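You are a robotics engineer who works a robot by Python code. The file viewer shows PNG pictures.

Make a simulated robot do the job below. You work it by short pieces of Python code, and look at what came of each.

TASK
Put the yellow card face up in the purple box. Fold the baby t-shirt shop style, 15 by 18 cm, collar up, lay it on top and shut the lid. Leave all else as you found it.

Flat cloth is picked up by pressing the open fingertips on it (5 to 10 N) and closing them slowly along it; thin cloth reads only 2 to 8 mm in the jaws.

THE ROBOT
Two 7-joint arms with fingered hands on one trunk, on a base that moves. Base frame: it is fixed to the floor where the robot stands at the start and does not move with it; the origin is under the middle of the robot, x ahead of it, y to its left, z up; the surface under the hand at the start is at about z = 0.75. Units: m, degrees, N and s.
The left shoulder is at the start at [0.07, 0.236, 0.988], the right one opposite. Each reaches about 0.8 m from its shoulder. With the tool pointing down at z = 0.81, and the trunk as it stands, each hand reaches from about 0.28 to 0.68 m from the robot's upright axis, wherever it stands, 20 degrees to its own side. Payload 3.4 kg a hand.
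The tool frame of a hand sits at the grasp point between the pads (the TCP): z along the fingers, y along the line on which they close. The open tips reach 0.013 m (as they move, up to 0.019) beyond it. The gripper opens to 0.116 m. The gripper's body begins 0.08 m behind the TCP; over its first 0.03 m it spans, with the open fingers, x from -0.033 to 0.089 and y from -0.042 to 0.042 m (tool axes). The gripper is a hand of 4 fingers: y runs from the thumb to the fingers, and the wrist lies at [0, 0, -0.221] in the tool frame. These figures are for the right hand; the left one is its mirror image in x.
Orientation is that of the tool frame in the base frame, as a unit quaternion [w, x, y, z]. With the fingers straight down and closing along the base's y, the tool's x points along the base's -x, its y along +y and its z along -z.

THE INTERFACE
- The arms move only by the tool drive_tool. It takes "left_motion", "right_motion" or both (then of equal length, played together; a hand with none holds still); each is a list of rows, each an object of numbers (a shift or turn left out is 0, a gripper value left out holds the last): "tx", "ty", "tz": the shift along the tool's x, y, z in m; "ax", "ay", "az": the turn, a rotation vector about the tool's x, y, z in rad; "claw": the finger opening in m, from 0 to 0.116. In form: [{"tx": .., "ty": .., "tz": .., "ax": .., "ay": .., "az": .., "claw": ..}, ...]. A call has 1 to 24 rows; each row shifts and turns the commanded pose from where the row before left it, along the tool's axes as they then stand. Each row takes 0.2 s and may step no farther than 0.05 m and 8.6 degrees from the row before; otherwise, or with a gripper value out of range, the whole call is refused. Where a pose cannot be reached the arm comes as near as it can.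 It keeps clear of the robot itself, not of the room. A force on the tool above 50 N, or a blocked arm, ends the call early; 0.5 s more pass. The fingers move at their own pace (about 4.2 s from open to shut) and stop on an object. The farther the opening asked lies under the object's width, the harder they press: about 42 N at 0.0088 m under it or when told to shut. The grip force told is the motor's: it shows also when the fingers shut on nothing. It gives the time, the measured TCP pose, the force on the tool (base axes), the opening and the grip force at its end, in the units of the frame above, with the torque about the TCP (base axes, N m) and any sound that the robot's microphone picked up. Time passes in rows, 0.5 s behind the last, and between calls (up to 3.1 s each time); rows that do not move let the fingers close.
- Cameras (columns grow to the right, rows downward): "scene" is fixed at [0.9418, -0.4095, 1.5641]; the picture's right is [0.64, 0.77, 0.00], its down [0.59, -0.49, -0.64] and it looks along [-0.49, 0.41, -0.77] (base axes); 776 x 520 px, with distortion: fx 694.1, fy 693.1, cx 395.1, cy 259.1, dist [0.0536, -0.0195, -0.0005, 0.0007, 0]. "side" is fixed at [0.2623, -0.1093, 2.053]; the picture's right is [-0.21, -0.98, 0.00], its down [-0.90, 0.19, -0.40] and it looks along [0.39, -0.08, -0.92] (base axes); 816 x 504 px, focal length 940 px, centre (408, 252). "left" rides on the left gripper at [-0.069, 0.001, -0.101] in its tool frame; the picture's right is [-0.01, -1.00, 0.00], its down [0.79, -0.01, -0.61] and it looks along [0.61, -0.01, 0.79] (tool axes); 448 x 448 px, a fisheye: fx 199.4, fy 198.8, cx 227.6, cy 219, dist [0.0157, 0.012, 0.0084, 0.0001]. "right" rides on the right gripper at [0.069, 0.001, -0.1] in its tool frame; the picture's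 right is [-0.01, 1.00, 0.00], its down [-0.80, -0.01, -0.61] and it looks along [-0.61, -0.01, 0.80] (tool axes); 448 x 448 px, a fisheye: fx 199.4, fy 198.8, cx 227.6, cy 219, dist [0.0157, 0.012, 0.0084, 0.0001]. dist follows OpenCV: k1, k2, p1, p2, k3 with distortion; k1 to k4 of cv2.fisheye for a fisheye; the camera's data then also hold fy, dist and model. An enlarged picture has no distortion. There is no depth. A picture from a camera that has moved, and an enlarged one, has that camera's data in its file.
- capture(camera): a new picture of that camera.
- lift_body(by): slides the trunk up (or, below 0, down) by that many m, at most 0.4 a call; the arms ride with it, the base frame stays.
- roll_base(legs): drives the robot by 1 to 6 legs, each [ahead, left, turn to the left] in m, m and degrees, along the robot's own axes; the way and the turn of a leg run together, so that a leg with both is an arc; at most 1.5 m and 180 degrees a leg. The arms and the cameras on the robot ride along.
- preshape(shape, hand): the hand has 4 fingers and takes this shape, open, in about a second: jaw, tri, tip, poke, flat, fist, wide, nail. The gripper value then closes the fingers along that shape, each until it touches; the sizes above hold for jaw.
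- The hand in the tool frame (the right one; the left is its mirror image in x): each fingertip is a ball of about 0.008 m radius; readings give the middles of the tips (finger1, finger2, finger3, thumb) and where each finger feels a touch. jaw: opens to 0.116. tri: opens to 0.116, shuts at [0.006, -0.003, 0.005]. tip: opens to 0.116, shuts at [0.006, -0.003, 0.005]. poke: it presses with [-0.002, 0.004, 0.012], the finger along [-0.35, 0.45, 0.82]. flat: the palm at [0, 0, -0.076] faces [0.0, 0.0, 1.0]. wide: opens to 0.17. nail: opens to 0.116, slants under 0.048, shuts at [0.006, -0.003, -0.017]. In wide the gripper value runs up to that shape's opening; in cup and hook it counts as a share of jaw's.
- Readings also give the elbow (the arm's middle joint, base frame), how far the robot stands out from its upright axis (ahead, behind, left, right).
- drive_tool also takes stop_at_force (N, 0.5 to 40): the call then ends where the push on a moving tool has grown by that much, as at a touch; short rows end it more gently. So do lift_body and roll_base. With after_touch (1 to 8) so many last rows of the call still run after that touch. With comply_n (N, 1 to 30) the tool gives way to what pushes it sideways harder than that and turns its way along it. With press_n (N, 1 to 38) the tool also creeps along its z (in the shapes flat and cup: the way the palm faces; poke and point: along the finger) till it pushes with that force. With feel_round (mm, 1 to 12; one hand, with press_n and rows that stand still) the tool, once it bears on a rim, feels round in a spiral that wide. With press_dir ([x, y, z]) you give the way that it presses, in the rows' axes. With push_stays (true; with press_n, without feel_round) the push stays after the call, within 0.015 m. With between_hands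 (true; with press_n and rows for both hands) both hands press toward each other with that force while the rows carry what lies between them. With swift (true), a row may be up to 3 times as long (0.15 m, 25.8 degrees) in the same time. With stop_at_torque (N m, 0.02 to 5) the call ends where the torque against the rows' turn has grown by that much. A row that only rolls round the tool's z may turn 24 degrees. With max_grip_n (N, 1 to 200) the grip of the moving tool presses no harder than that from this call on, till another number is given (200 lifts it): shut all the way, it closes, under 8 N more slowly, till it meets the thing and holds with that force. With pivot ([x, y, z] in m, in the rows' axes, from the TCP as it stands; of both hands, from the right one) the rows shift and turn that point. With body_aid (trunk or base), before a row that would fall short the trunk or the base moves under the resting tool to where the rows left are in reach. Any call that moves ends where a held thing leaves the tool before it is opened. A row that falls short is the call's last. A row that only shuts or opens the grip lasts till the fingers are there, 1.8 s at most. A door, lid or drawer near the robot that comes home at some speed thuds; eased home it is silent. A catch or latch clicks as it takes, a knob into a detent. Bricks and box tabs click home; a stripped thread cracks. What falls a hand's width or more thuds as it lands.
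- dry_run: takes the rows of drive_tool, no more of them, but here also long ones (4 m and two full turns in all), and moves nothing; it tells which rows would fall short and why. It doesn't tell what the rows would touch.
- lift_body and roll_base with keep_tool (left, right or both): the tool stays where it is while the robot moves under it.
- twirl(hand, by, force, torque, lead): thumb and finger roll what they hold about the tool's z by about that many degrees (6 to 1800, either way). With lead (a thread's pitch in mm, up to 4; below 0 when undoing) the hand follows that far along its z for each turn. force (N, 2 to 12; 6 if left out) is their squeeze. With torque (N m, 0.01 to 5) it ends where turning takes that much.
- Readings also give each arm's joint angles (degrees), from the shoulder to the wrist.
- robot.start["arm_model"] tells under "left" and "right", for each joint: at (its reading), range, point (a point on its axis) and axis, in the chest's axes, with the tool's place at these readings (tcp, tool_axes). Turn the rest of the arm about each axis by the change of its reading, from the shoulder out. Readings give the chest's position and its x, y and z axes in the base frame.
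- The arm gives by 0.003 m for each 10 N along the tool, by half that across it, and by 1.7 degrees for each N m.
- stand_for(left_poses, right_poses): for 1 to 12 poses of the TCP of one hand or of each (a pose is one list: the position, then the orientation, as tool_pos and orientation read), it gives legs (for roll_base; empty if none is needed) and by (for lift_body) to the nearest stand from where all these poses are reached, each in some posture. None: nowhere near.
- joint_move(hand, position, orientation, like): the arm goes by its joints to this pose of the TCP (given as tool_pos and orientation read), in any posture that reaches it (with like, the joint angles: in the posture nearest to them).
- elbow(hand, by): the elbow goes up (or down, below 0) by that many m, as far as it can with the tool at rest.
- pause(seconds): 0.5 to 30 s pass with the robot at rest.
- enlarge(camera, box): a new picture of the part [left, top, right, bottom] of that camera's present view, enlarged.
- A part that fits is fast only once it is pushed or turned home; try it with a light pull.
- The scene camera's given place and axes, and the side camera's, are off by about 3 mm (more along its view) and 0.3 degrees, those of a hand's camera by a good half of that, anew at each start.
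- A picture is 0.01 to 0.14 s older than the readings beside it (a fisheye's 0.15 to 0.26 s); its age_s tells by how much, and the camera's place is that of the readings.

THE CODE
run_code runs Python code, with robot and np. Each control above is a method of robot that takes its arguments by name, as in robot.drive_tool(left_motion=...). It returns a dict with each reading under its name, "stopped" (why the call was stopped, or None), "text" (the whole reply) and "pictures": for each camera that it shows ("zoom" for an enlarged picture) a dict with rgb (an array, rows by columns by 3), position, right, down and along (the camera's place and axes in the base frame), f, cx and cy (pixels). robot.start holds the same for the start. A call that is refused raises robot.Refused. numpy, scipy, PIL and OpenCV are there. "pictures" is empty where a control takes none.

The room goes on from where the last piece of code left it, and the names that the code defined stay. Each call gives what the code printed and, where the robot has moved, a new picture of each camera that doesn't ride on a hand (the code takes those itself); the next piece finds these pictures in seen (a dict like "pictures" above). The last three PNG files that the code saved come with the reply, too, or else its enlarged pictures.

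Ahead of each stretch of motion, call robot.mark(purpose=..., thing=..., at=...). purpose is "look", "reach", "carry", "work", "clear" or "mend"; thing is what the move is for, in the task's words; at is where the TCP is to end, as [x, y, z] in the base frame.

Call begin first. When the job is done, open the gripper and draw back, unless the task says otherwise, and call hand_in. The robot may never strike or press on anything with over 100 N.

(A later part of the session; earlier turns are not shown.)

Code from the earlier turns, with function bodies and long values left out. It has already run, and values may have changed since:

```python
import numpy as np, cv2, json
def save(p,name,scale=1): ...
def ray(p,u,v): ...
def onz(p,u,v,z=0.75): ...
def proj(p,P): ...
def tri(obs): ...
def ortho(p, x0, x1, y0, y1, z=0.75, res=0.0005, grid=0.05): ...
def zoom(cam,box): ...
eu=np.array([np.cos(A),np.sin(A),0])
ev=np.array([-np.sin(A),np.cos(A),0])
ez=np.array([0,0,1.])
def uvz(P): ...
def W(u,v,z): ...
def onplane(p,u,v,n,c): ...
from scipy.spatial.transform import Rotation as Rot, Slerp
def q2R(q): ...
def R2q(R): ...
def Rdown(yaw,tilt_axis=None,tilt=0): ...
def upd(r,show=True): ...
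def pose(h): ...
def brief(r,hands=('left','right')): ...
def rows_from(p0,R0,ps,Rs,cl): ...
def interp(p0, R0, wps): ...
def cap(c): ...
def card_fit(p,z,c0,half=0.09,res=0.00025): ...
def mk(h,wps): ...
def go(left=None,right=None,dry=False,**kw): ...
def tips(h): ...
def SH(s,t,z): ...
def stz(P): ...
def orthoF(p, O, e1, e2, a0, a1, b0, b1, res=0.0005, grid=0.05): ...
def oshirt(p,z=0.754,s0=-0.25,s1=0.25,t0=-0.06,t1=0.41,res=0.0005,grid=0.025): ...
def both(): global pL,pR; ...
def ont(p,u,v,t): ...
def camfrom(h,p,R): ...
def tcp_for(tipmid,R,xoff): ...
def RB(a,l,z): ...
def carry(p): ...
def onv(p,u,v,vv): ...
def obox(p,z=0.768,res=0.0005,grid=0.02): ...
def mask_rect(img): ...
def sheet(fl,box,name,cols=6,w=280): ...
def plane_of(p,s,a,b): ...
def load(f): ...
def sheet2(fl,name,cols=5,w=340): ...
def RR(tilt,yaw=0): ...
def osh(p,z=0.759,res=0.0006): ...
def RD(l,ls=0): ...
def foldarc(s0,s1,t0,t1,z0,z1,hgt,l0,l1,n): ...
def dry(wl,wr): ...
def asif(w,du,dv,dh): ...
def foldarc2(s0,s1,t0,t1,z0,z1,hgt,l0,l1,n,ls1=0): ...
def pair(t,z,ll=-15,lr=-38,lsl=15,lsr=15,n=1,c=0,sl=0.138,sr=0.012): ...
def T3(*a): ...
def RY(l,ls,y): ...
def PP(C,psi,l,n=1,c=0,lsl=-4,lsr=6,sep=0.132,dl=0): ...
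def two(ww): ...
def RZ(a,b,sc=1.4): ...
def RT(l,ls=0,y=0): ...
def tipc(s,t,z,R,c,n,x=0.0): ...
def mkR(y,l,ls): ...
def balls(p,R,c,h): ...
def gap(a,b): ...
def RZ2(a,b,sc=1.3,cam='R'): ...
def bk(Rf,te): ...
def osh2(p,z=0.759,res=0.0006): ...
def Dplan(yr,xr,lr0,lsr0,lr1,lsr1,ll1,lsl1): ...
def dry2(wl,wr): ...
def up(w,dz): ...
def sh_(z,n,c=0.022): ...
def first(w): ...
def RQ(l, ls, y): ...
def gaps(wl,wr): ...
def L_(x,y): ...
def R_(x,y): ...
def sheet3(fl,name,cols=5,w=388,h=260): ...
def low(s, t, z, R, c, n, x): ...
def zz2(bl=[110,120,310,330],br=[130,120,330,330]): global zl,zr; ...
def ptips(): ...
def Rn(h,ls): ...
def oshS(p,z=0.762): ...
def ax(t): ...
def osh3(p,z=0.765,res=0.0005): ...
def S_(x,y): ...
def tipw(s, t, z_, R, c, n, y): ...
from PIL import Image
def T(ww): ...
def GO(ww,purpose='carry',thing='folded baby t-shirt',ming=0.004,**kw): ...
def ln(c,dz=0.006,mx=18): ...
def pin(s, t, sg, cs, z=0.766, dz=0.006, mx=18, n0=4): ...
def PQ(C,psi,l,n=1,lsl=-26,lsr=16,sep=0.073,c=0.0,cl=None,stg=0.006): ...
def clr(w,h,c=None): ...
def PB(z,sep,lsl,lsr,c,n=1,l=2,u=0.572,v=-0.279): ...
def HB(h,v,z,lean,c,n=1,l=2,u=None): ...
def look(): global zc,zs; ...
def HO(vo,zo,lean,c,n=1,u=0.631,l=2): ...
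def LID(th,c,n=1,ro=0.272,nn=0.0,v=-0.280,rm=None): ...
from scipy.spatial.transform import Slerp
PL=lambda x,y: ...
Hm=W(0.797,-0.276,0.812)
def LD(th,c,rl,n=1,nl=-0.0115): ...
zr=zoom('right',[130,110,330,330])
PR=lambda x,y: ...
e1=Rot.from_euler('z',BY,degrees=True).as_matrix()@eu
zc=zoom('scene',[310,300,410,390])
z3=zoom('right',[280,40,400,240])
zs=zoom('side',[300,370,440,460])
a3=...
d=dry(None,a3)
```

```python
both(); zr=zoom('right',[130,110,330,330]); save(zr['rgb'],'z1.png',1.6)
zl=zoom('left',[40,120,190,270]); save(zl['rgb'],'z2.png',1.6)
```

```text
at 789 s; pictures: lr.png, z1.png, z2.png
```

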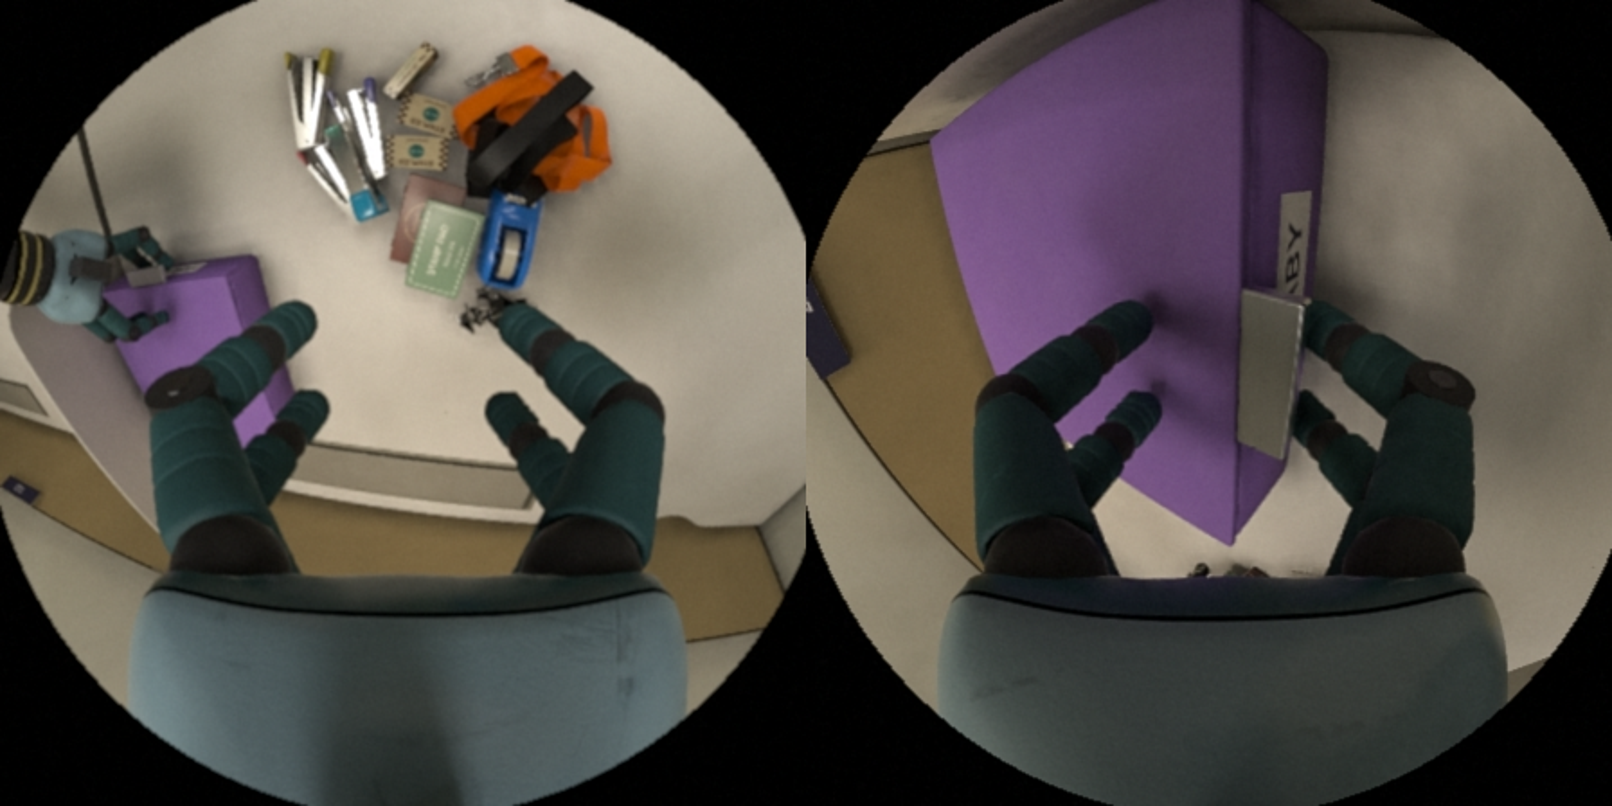

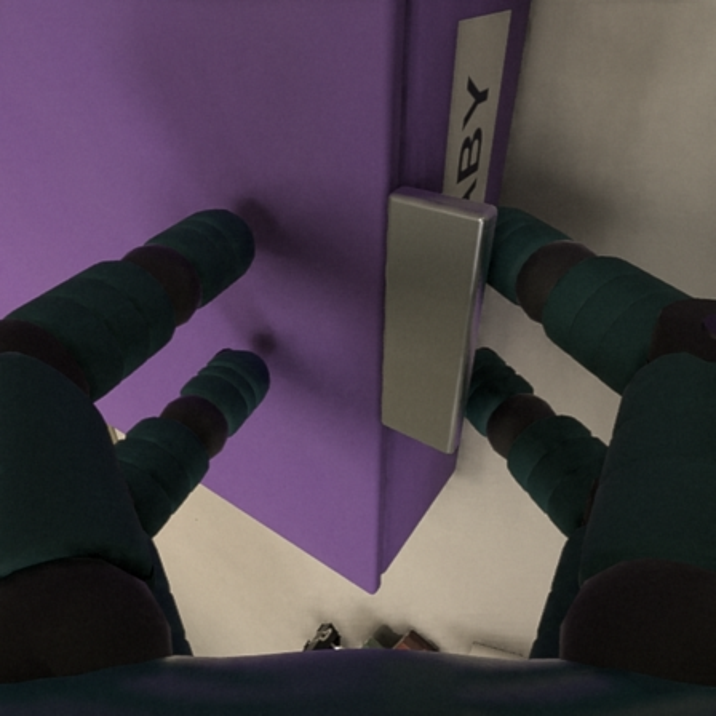

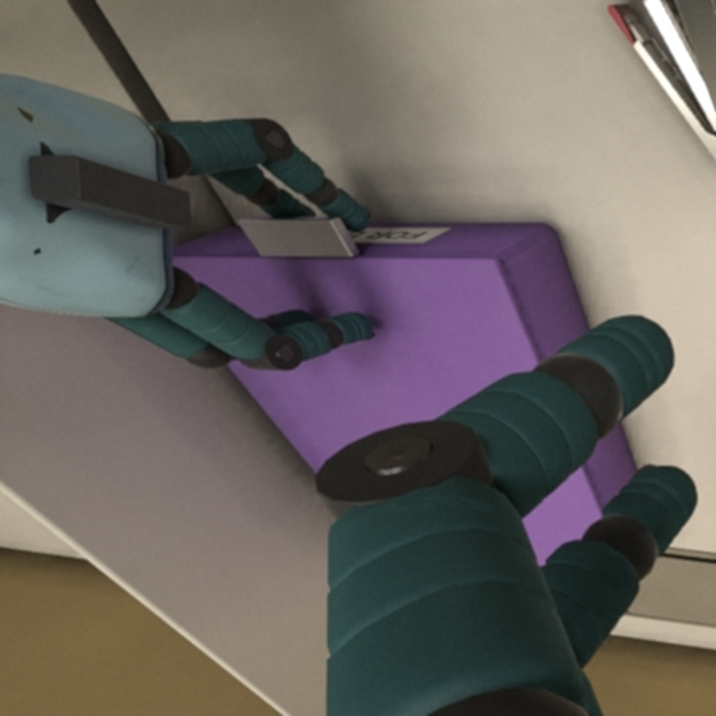

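```python
CMD={}
p0,R0=pose('right')
w0=(p0-ez*0.012,R0,0.044,3)
def DR(f,n,dz):
    Rz=Rot.from_euler('z',-3.7*f,degrees=True).as_matrix(); up_=R0@np.array([0,-0.03,0.005])
    return (p0+up_+f*(-0.091*eu+0.012*ev)+ez*dz-Rz@up_,Rz@R0,0.044,n)
print(dry(None,[w0,DR(1,8,-0.008)]))
robot.mark(purpose='work',thing='lid of the purple box',at=[float(x) for x in w0[0]])
r=go(right=[w0],stop_at_force=4); print(tips('right'))
```

```text
every row is in reach
t 790.8 stopped stopped in row 3 (right hand): the force on the tool changed by as much as was asked; the commanded pose now lies on the row's line, as far along as the tool got | clock: 790.8
  right p [0.5889, -0.1788, 0.8103] uvz [ 0.5414 -0.2926  0.8103] F [-0.5, 0.1, 1.9] w 0.0443 g 0.1 q [78.9, 31.4, -109.7, 122.0, -148.1, 78.5, 101.5] elb [ 0.4173 -0.5921  1.086 ]
   right_touch: [-, -, [-0.0195, -0.0274, 0.0097], [0.0187, -0.0256, 0.0094]]
   right joints allow a turn about the tool's z of: [90.0, -310.0]
   stopped in row 3 (right hand): the force on the tool changed by as much as was asked; the commanded pose now lies on the row's line, as far along as the tool got
[array([ 0.5211, -0.313 ,  0.7887]), array([ 0.5192, -0.2757,  0.7895]), array([ 0.5685, -0.2717,  0.8245]), array([ 0.5697, -0.3096,  0.8234])]
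at 791 s; pictures: scene, side
```

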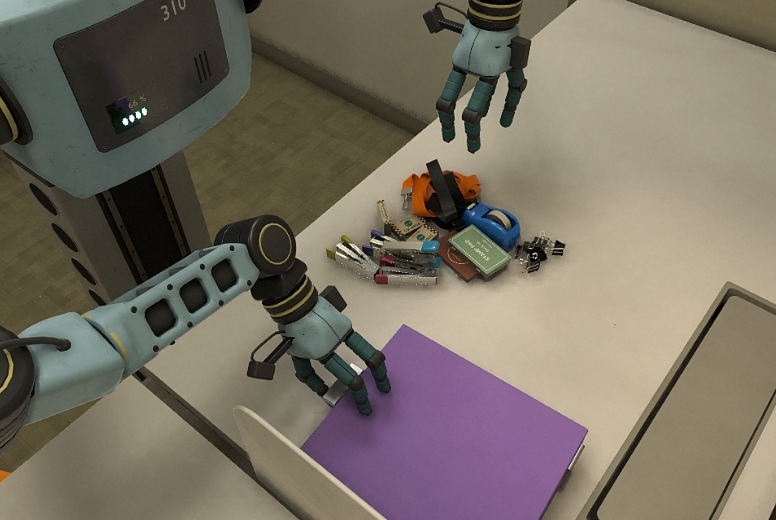

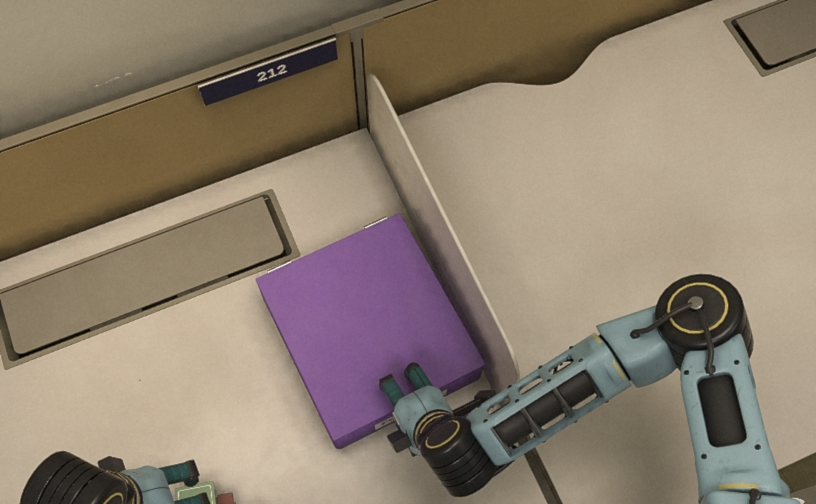

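```python
CMD={}
dn_=[float(x) for x in R0.T@(-ez)]
robot.mark(purpose='mend',thing='purple box: back to its place',at=[float(x) for x in DR(1,1,-0.008)[0]])
r=go(right=[DR(0,3,-0.0075),DR(0.3,4,-0.0075)],press_n=8,press_dir=dn_); print(tips('right'))
```

```text
t 792.8 stopped None | clock: 792.8
  right p [0.5638, -0.1813, 0.8084] uvz [ 0.5163 -0.2901  0.8084] F [3.8, -0.4, 8.1] w 0.0425 g 2.4 q [77.0, 30.3, -110.3, 125.4, -150.7, 83.1, 105.2] elb [ 0.4174 -0.587   1.077 ]
   right_touch: [-, -, [-0.0191, -0.0287, 0.0096], [0.0182, -0.0282, 0.0094]]
   right joints allow a turn about the tool's z of: [90.0, -320.0]
[array([ 0.5007, -0.3097,  0.7932]), array([ 0.4999, -0.272 ,  0.7937]), array([ 0.5429, -0.2696,  0.8227]), array([ 0.5453, -0.3081,  0.8228])]
at 793 s; pictures: scene, side
```

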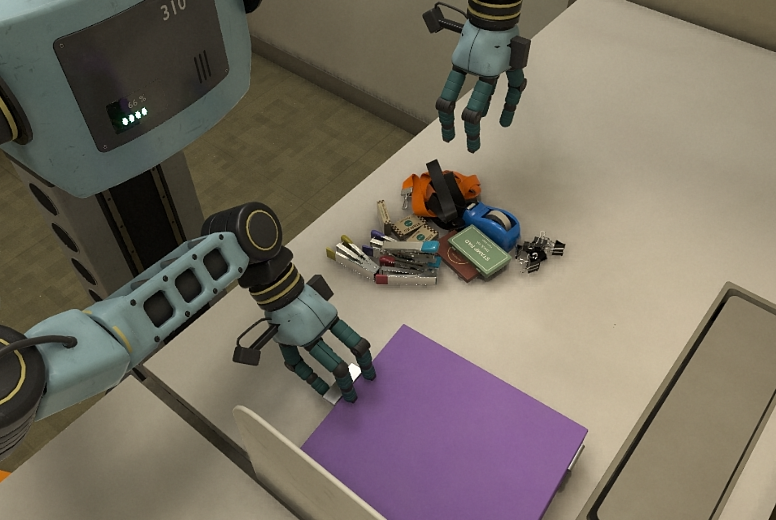

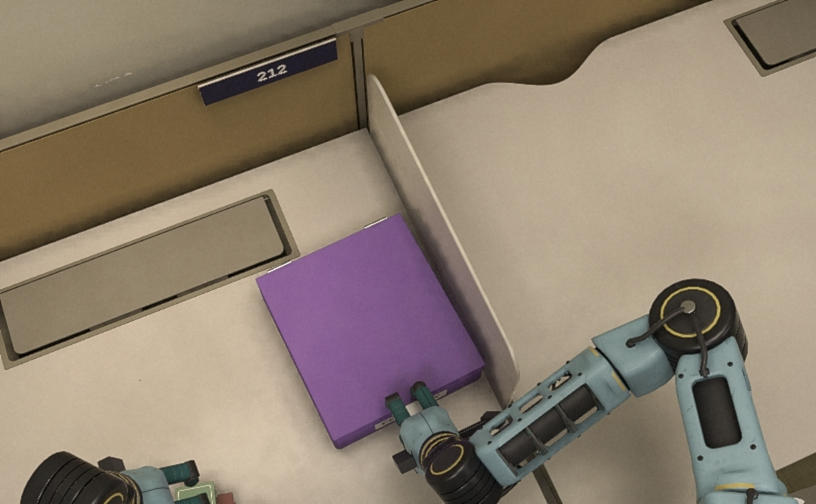

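```python
CMD={}
def HK(u,v,z,l,c=0.08,n=1):
    R=Rot.from_rotvec(ev*np.radians(-l)).as_matrix()@Rdown(191.5,ev,0)
    return (W(u,v,z)-R@np.array([-0.019,0,0.005]),R,c,n)
R_t=HK(0,0,0,40)[1]; print([uvz(R_t[:,i]) for i in range(3)])
p1,R1=pose('right')
for l in(30,35,40,45):
    sl=Slerp([0,1],Rot.from_matrix([R1,HK(0,0,0,l)[1]]))
    ut=0.799+0.019*np.tan(np.radians(l))+0.0095/np.cos(np.radians(l))+0.012
    w=[(p1+ez*0.008-eu*0.006,R1,0.048,1),(p1+ez*0.06-eu*0.004,sl(0.1).as_matrix(),0.08,2),(W(0.66,-0.28,0.90),sl(0.6).as_matrix(),0.08,6),HK(ut-0.025,-0.277,0.845,l,n=5),HK(ut,-0.277,0.797,l,n=3),HK(ut-0.11,-0.274,0.797,l,n=4)]
    print(l,round(ut,3),dry(None,w)[:330])
```

```text
[array([ 0.766 , -0.    ,  0.6428]), array([-0., -1., -0.]), array([ 0.6428,  0.    , -0.766 ])]
30 0.833 right hand would fall short: row 15, 16, 17 (row 15: the arm is stretched; short by 0.016 m and 0.0 degrees; another posture of the arm reaches the last pose; with body_aid the robot looks for a place from which the rows are in reach)
35 0.836 right hand would fall short: row 16, 17 (row 16: the arm is stretched; short by 0.015 m and 0.0 degrees; another posture of the arm reaches the last pose; with body_aid the robot looks for a place from which the rows are in reach)
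40 0.839 right hand would fall short: row 17 (row 17: the arm is stretched; short by 0.017 m and 0.0 degrees; another posture of the arm reaches the last pose; with body_aid the robot looks for a place from which the rows are in reach)
45 0.843 right hand would fall short: row 17 (row 17: the arm is stretched; short by 0.006 m and 0.0 degrees; another posture of the arm reaches the last pose; with body_aid the robot looks for a place from which the rows are in reach)
at 793 s; pictures: scene, side
```

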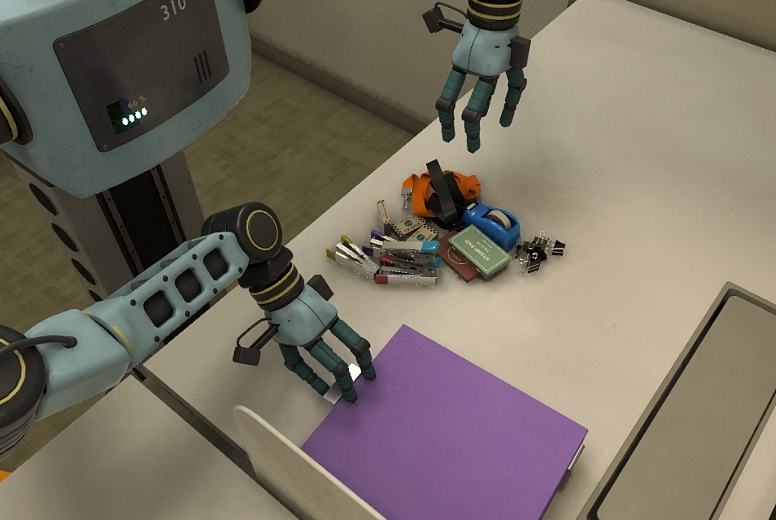

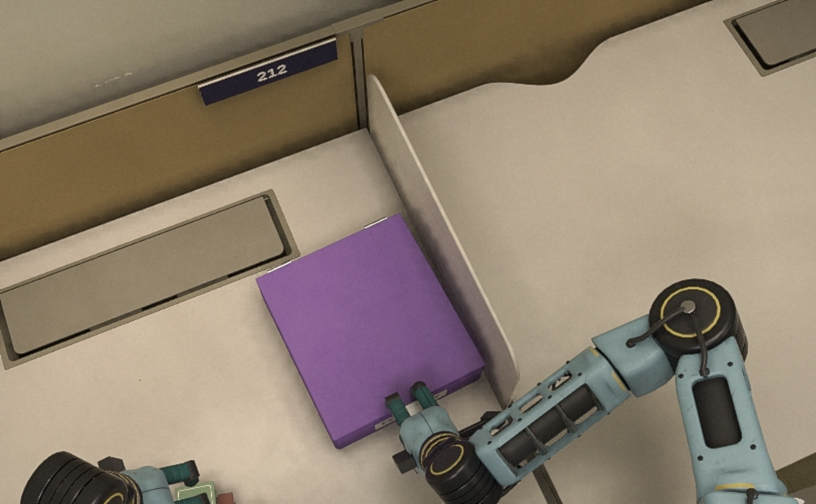

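```python
l=45; sl=Slerp([0,1],Rot.from_matrix([R1,HK(0,0,0,l)[1]])); print(np.degrees(Rot.from_matrix(R1.T@HK(0,0,0,l)[1]).magnitude()))
zs=zoom('side',[240,195,420,305]); Image.fromarray(zs['rgb']).save('z1.png')
zc=zoom('scene',[500,400,640,520]); Image.fromarray(zc['rgb']).save('z2.png')
for ut,zt_ in((0.834,0.802),(0.836,0.802),(0.838,0.802)):
    w=[(p1+ez*0.008-eu*0.006,R1,0.048,1),(p1+ez*0.06-eu*0.004,sl(0.1).as_matrix(),0.08,2),(W(0.65,-0.28,0.895),sl(0.6).as_matrix(),0.08,6),HK(ut-0.045,-0.277,zt_+0.05,l,n=5),HK(ut,-0.277,zt_,l,n=3),HK(ut-0.11,-0.274,zt_,l,n=4)]
    print(ut,dry(None,w)[:200])
```

```text
88.2959785022818
0.834 every row is in reach
0.836 every row is in reach
0.838 every row is in reach
at 793 s; pictures: scene, side, z1.png, z2.png
```

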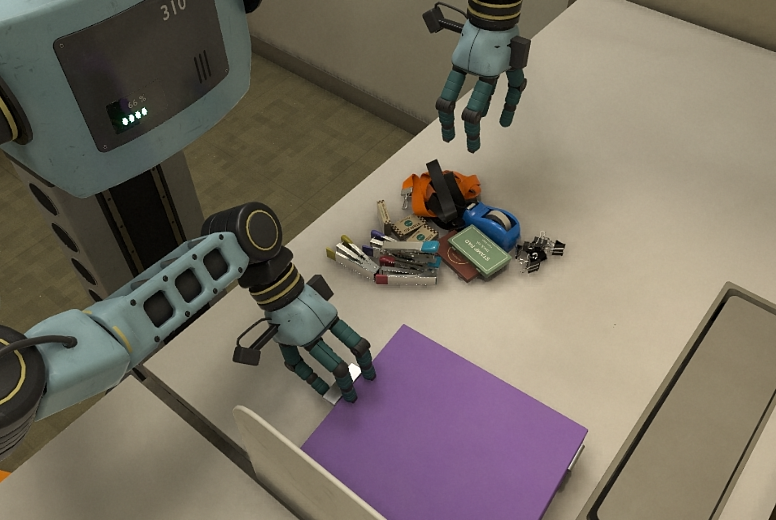

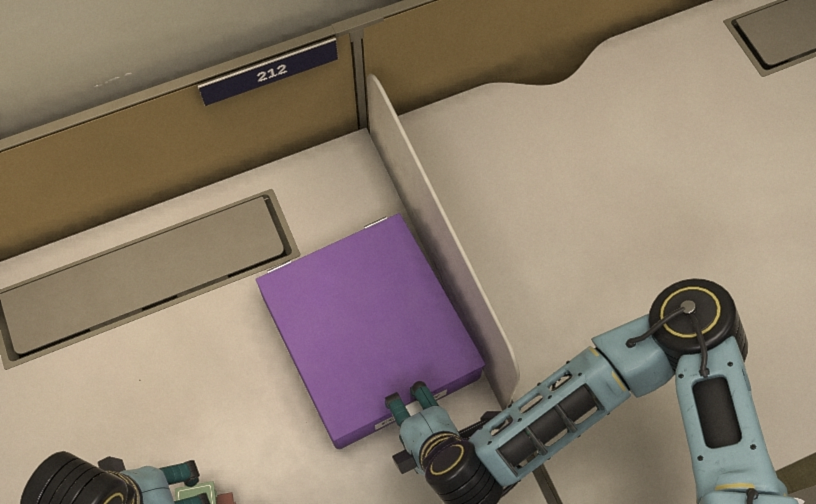

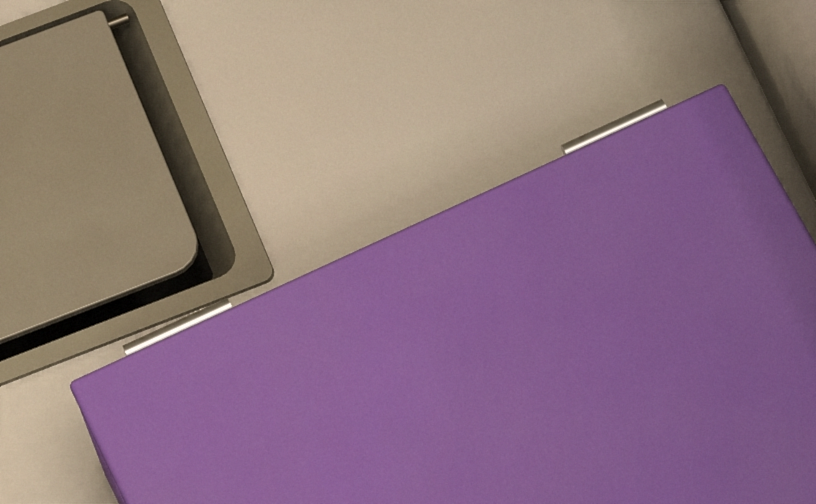

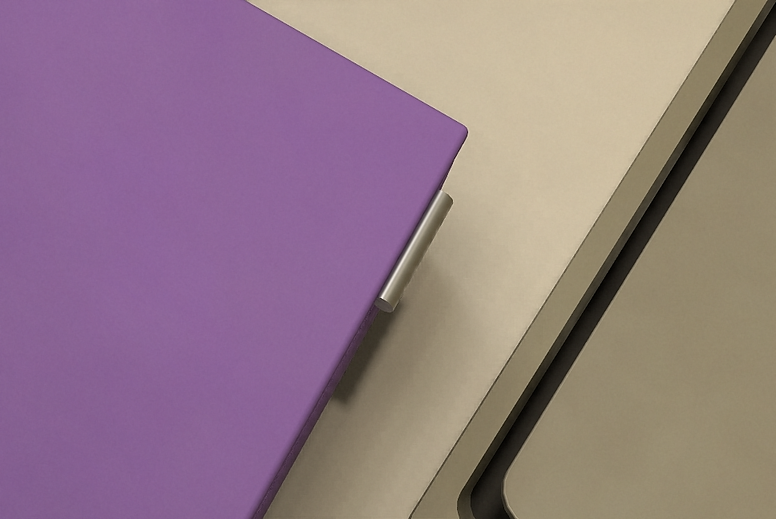

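```python
print([uvz(onz(zs,x,y,0.8155)) for x,y in[(72,385),(724,86),(230,306),(566,155)]])
ut,zt_=0.836,0.804
w=[(p1+ez*0.008-eu*0.006,R1,0.048,1),(p1+ez*0.06-eu*0.004,sl(0.1).as_matrix(),0.08,2),(W(0.65,-0.28,0.895),sl(0.6).as_matrix(),0.08,6),HK(ut-0.045,-0.277,zt_+0.05,l,n=5),HK(ut,-0.277,zt_,l,n=4)]
print(tips('right'))
d=dry(None,w); print(d)
robot.mark(purpose='mend',thing='purple box: back to its place',at=[float(x) for x in w[-1][0]])
if d.strip()=='every row is in reach': r=go(right=w); print(tips('right'))
```

```text
[array([ 0.7822, -0.1619,  0.8155]), array([ 0.7965, -0.3904,  0.8155]), array([ 0.7877, -0.2168,  0.8155]), array([ 0.7941, -0.3342,  0.8155])]
[array([ 0.5007, -0.3097,  0.7932]), array([ 0.4999, -0.272 ,  0.7937]), array([ 0.5429, -0.2696,  0.8227]), array([ 0.5453, -0.3081,  0.8228])]
every row is in reach
t 798.0 stopped None | clock: 798.0
  right p [0.8827, -0.1024, 0.815] uvz [ 0.8446 -0.2763  0.815 ] F [-1.1, 0.6, -1.5] w 0.0792 g 0.0 q [78.5, -6.0, -115.2, 28.2, -115.3, 36.9, -28.8] elb [ 0.4356 -0.4172  1.077 ]
   right joints allow a turn about the tool's z of: [210.0, -140.0]
[array([ 0.8616, -0.3246,  0.8247]), array([ 0.8353, -0.3252,  0.798 ]), array([ 0.8346, -0.2287,  0.7981]), array([ 0.8619, -0.2283,  0.825 ])]
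at 798 s; pictures: scene, side
```

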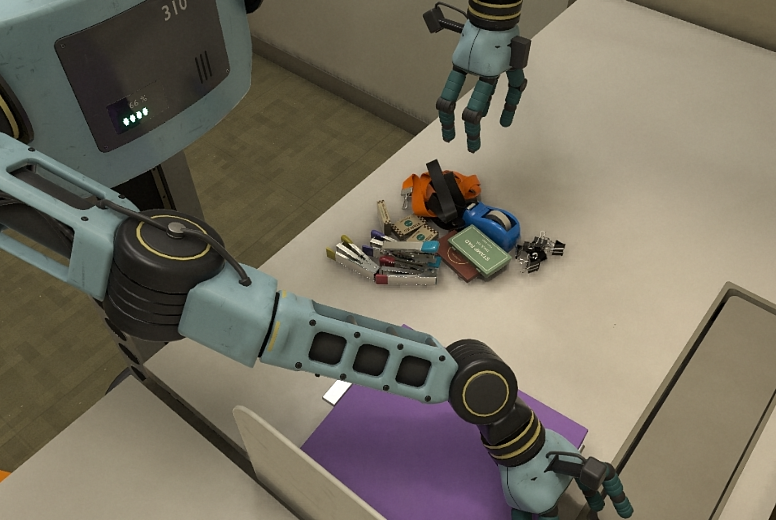

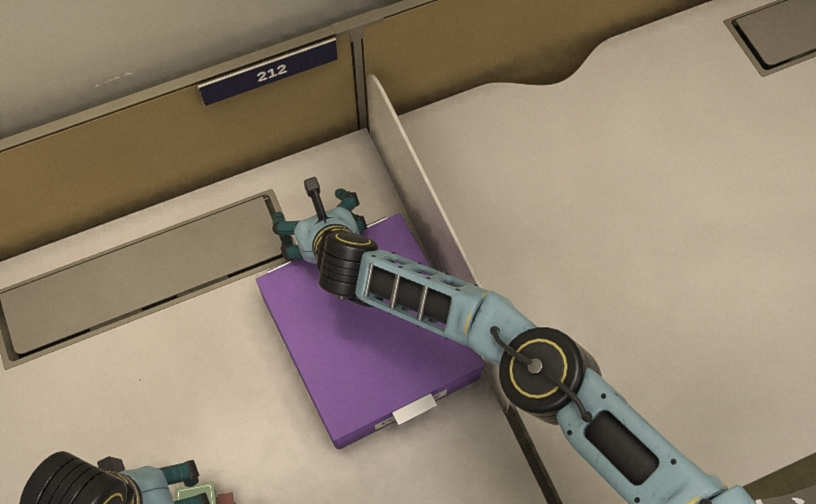

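```python
w=[HK(0.815,-0.277,0.807,43,n=3),HK(0.775,-0.276,0.805,38,n=5)]
d=dry(None,w); print(d)
if d.strip()=='every row is in reach': r=go(right=w,stop_at_force=8); print(tips('right'))
```

```text
every row is in reach
t 800.9 stopped None | clock: 800.9
  right p [0.824, -0.1138, 0.8159] uvz [ 0.7848 -0.2758  0.8159] F [2.1, 0.6, 1.2] w 0.0792 g 0.0 q [86.6, 6.0, -116.8, 57.8, -118.4, 46.8, -15.9] elb [ 0.4483 -0.4749  1.114 ]
   right_touch: [-, [-0.0261, 0.0507, -0.0211], [-0.0274, -0.0519, -0.0222], -]
   right joints allow a turn about the tool's z of: [210.0, -160.0]
[array([ 0.8028, -0.324 ,  0.8236]), array([ 0.7736, -0.3248,  0.8003]), array([ 0.7728, -0.2283,  0.8001]), array([ 0.8032, -0.2277,  0.8236])]
at 801 s; pictures: scene, side
```

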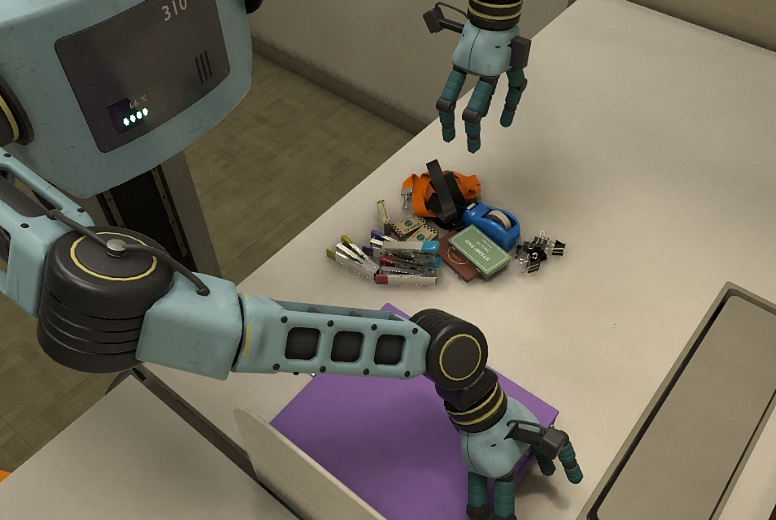

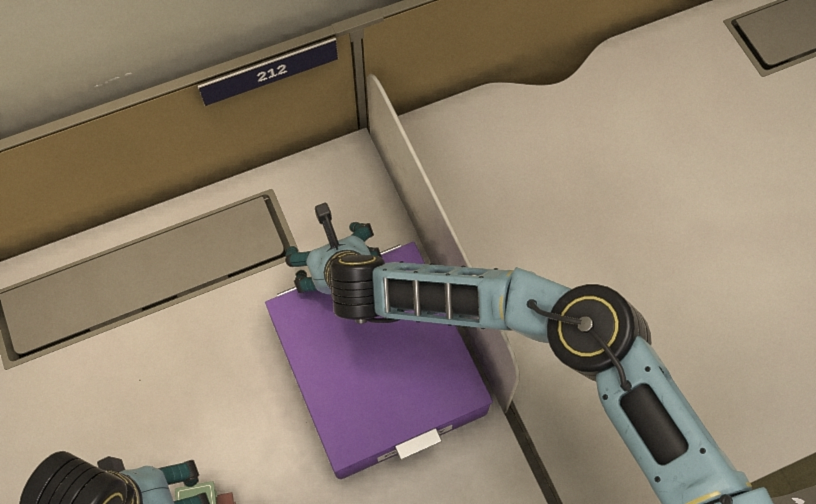

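```python
ps=cap('side')
c_=[uvz(onz(ps,x,y,0.8155)) for x,y in[(265,302),(413,242),(490,404),(336,470)]]; print(c_,np.mean(c_,axis=0))
orig=np.array([(0.694+0.444)/2,(-0.169-0.388)/2]); print(orig)
du=np.mean(c_,axis=0)[0]-orig[0]-0.002; dv=np.mean(c_,axis=0)[1]-orig[1]; print(du,dv)
w=[HK(0.775-du,-0.276-np.clip(dv,-0.006,0.006),0.805,38,n=6)]
d=dry(None,w); print(d)
if d.strip()=='every row is in reach' and 0.03<du<0.065: r=go(right=w,stop_at_force=8); print(tips('right'))
```

```text
[array([ 0.7447, -0.162 ,  0.8155]), array([ 0.7465, -0.3898,  0.8155]), array([ 0.4866, -0.3888,  0.8155]), array([ 0.4875, -0.1667,  0.8155])] [ 0.6164 -0.2768  0.8155]
[ 0.569  -0.2785]
0.045351453124658936 0.001671142444394369
every row is in reach
t 803.5 stopped None | clock: 803.5
  right p [0.7794, -0.1246, 0.8163] uvz [ 0.7389 -0.2775  0.8163] F [2.0, 0.8, 1.3] w 0.0792 g 0.0 q [90.9, 11.7, -119.9, 75.1, -124.9, 50.8, -3.0] elb [ 0.4478 -0.5024  1.133 ]
   right_touch: [-, [-0.0263, 0.0514, -0.0204], [-0.0263, -0.0519, -0.0209], -]
   right joints allow a turn about the tool's z of: [210.0, -180.0]
[array([ 0.757 , -0.3257,  0.824 ]), array([ 0.7277, -0.3265,  0.8007]), array([ 0.7269, -0.23  ,  0.8005]), array([ 0.7573, -0.2294,  0.824 ])]
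at 804 s; pictures: scene, side
```

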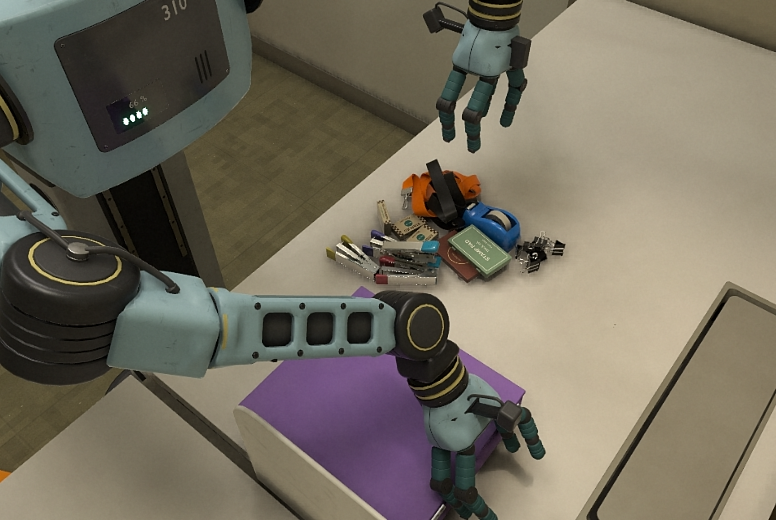

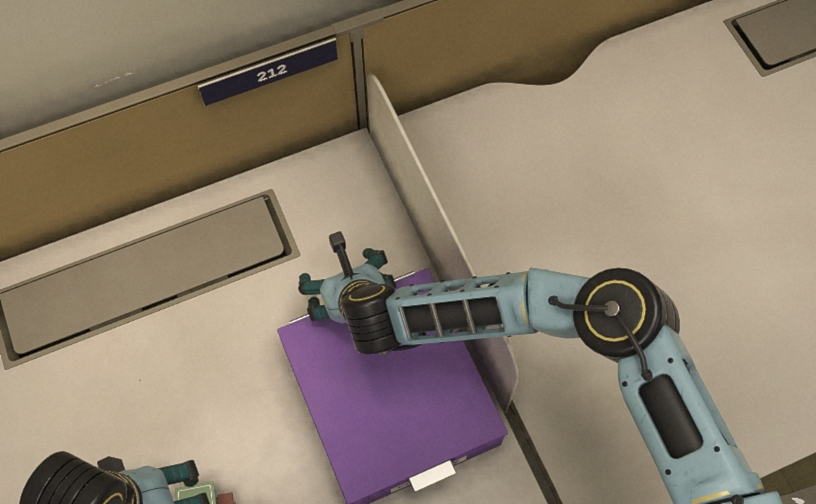

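```python
CMD={}
w=[HK(0.737,-0.278,0.815,38,0.085,1),HK(0.735,-0.278,0.86,38,0.095,2),HK(0.66,-0.29,0.94,30,0.11,3),HK(0.50,-0.32,1.0,15,0.11,5)]
d=dry(None,w); print(d)
robot.mark(purpose='clear',thing='purple box',at=[float(x) for x in w[-1][0]])
if d.strip()=='every row is in reach': r=go(right=w)
```

```text
every row is in reach
t 807.1 stopped None | clock: 807.1
  right p [0.5709, -0.21, 1.0096] uvz [ 0.5176 -0.3196  1.0096] F [-0.2, 0.3, -0.2] w 0.1098 g 0.1 q [118.6, 37.5, -102.5, 121.7, -83.0, 80.8, -6.6] elb [ 0.3847 -0.6171  1.25  ]
   right joints allow a turn about the tool's z of: [180.0, -160.0]
at 807 s; pictures: scene, side
```

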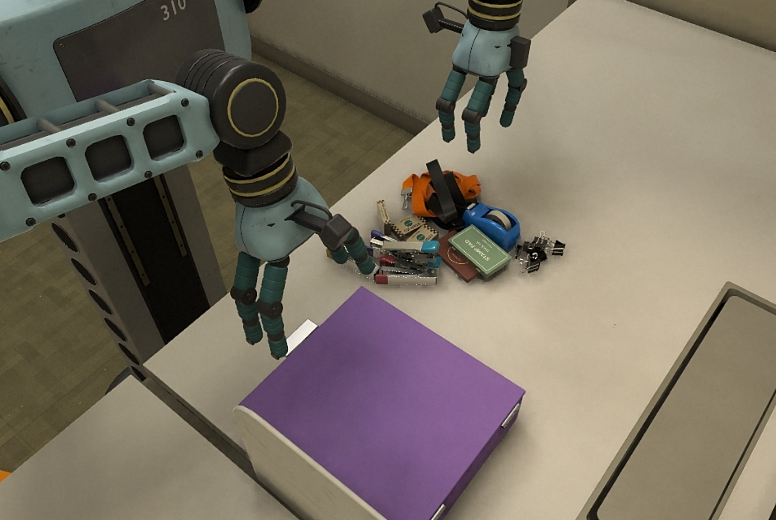

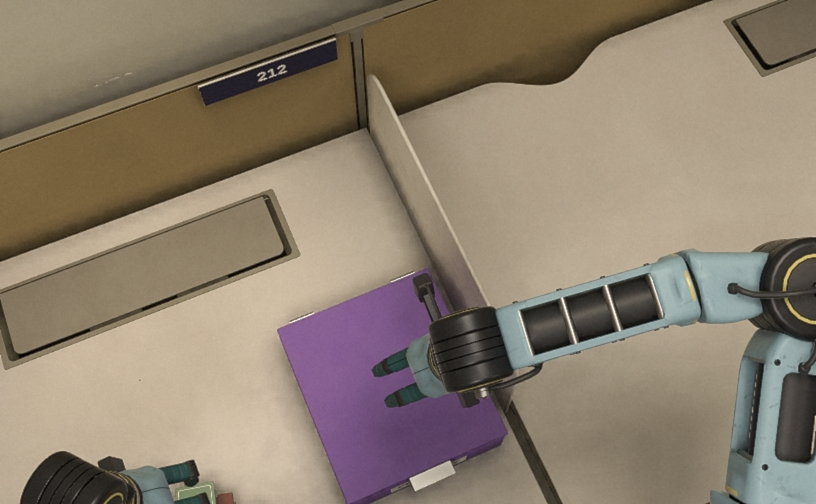

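```python
s0=robot.start['pictures']['scene']['rgb']; s1=cap('scene')['rgb']
save(np.hstack([s0,s1]),'cmp.png',1.0)
c0=s0[140:310,300:590]; c1=s1[140:310,300:590]
save(np.hstack([c0,c1]),'cmp2.png',2.6)
zl=zoom('left',[30,80,180,230]); zr=zoom('right',[100,0,350,250]); save(np.hstack([zl['rgb'],zr['rgb']]),'zz.png',1.7)
```

```text
at 807 s; pictures: cmp.png, cmp2.png, zz.png
```

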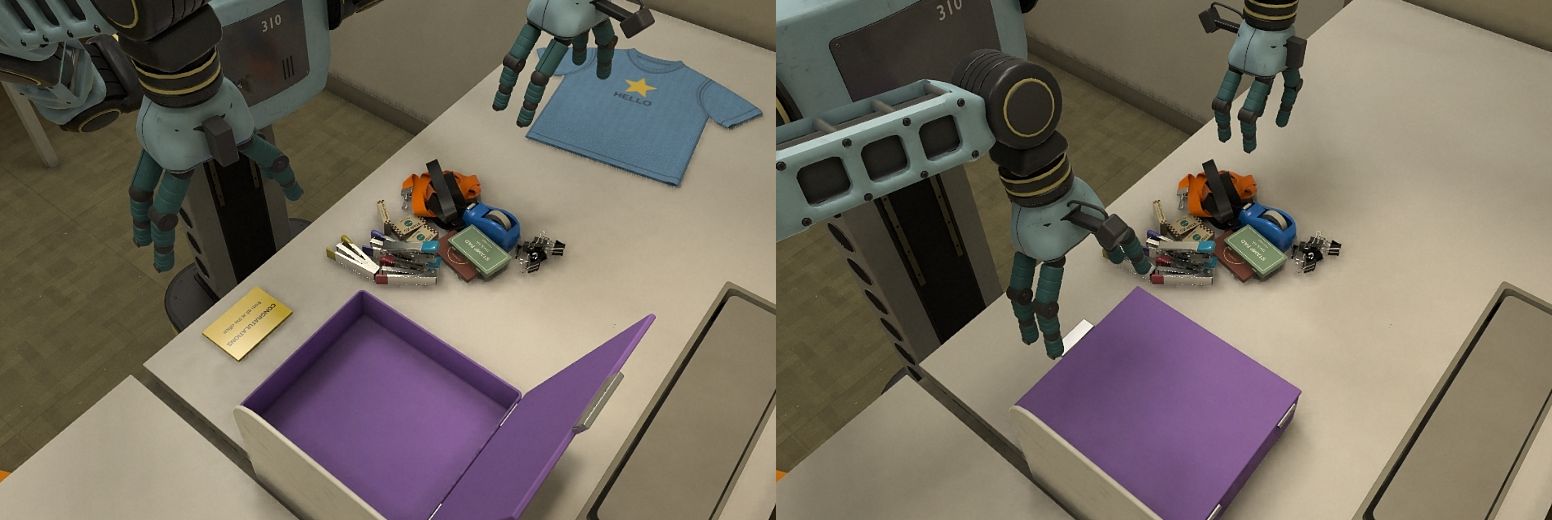

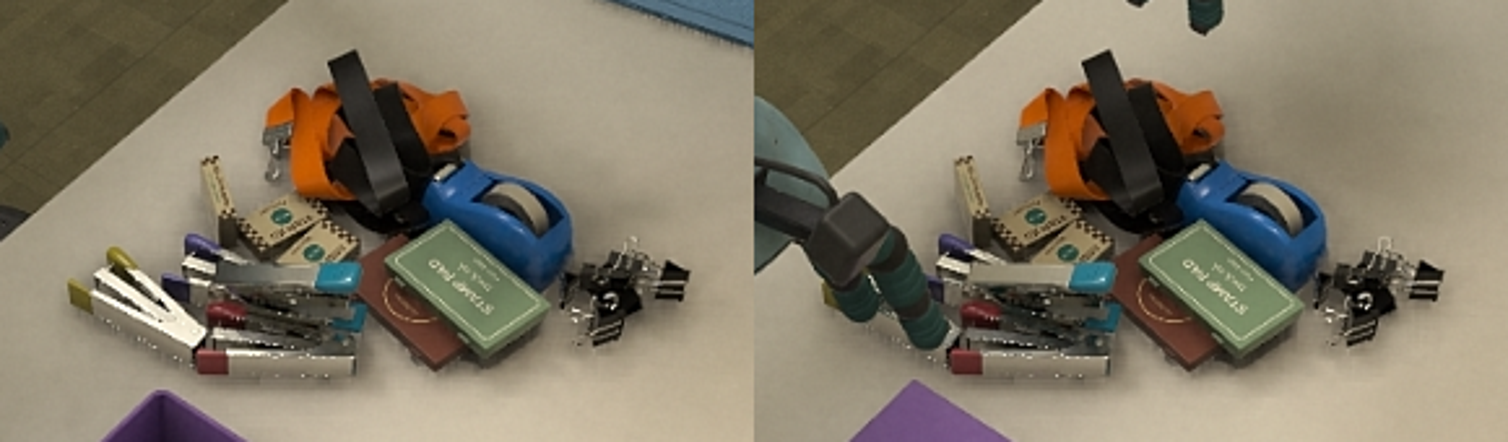

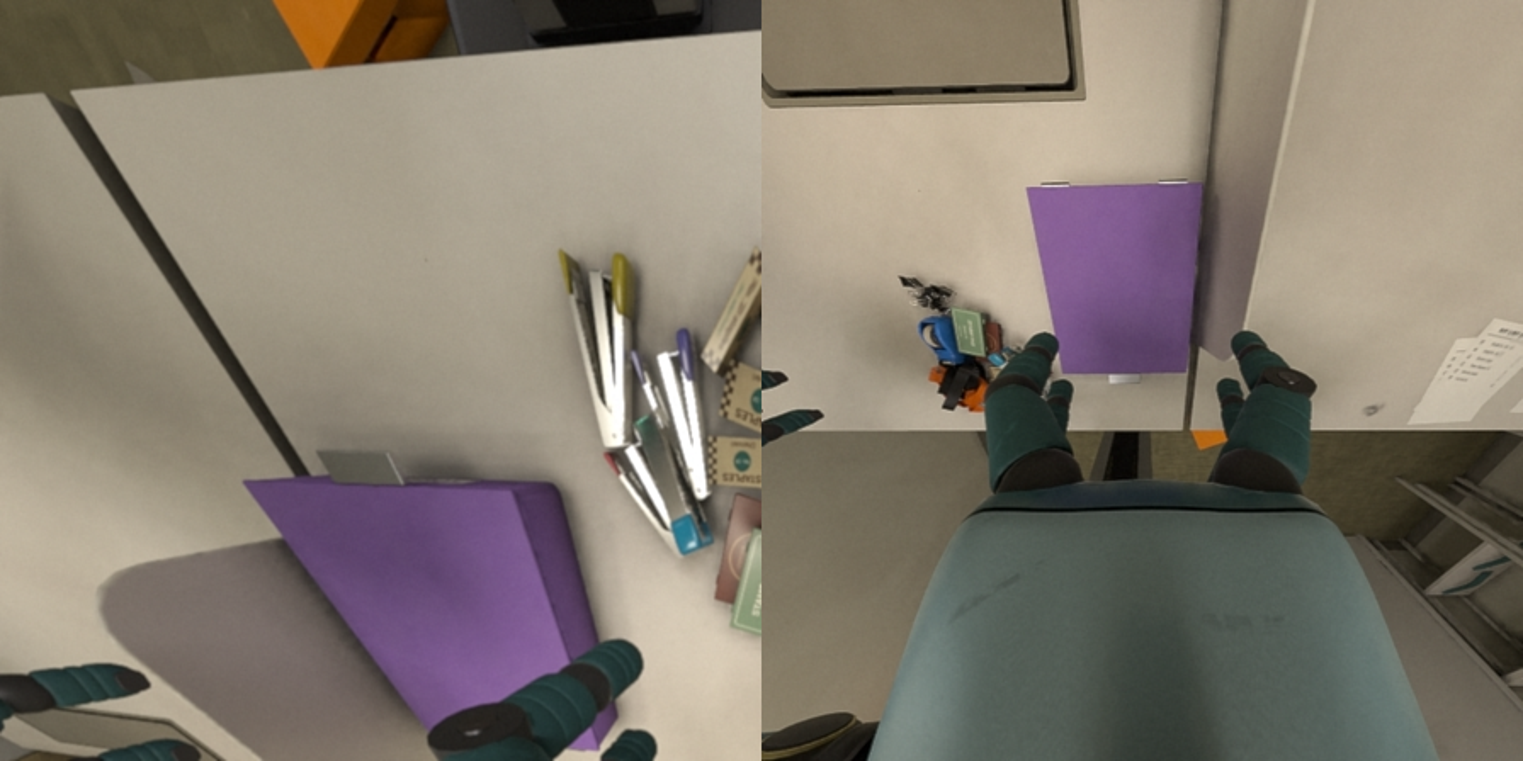

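Request:
hand_in()

```text
Handed in.
```

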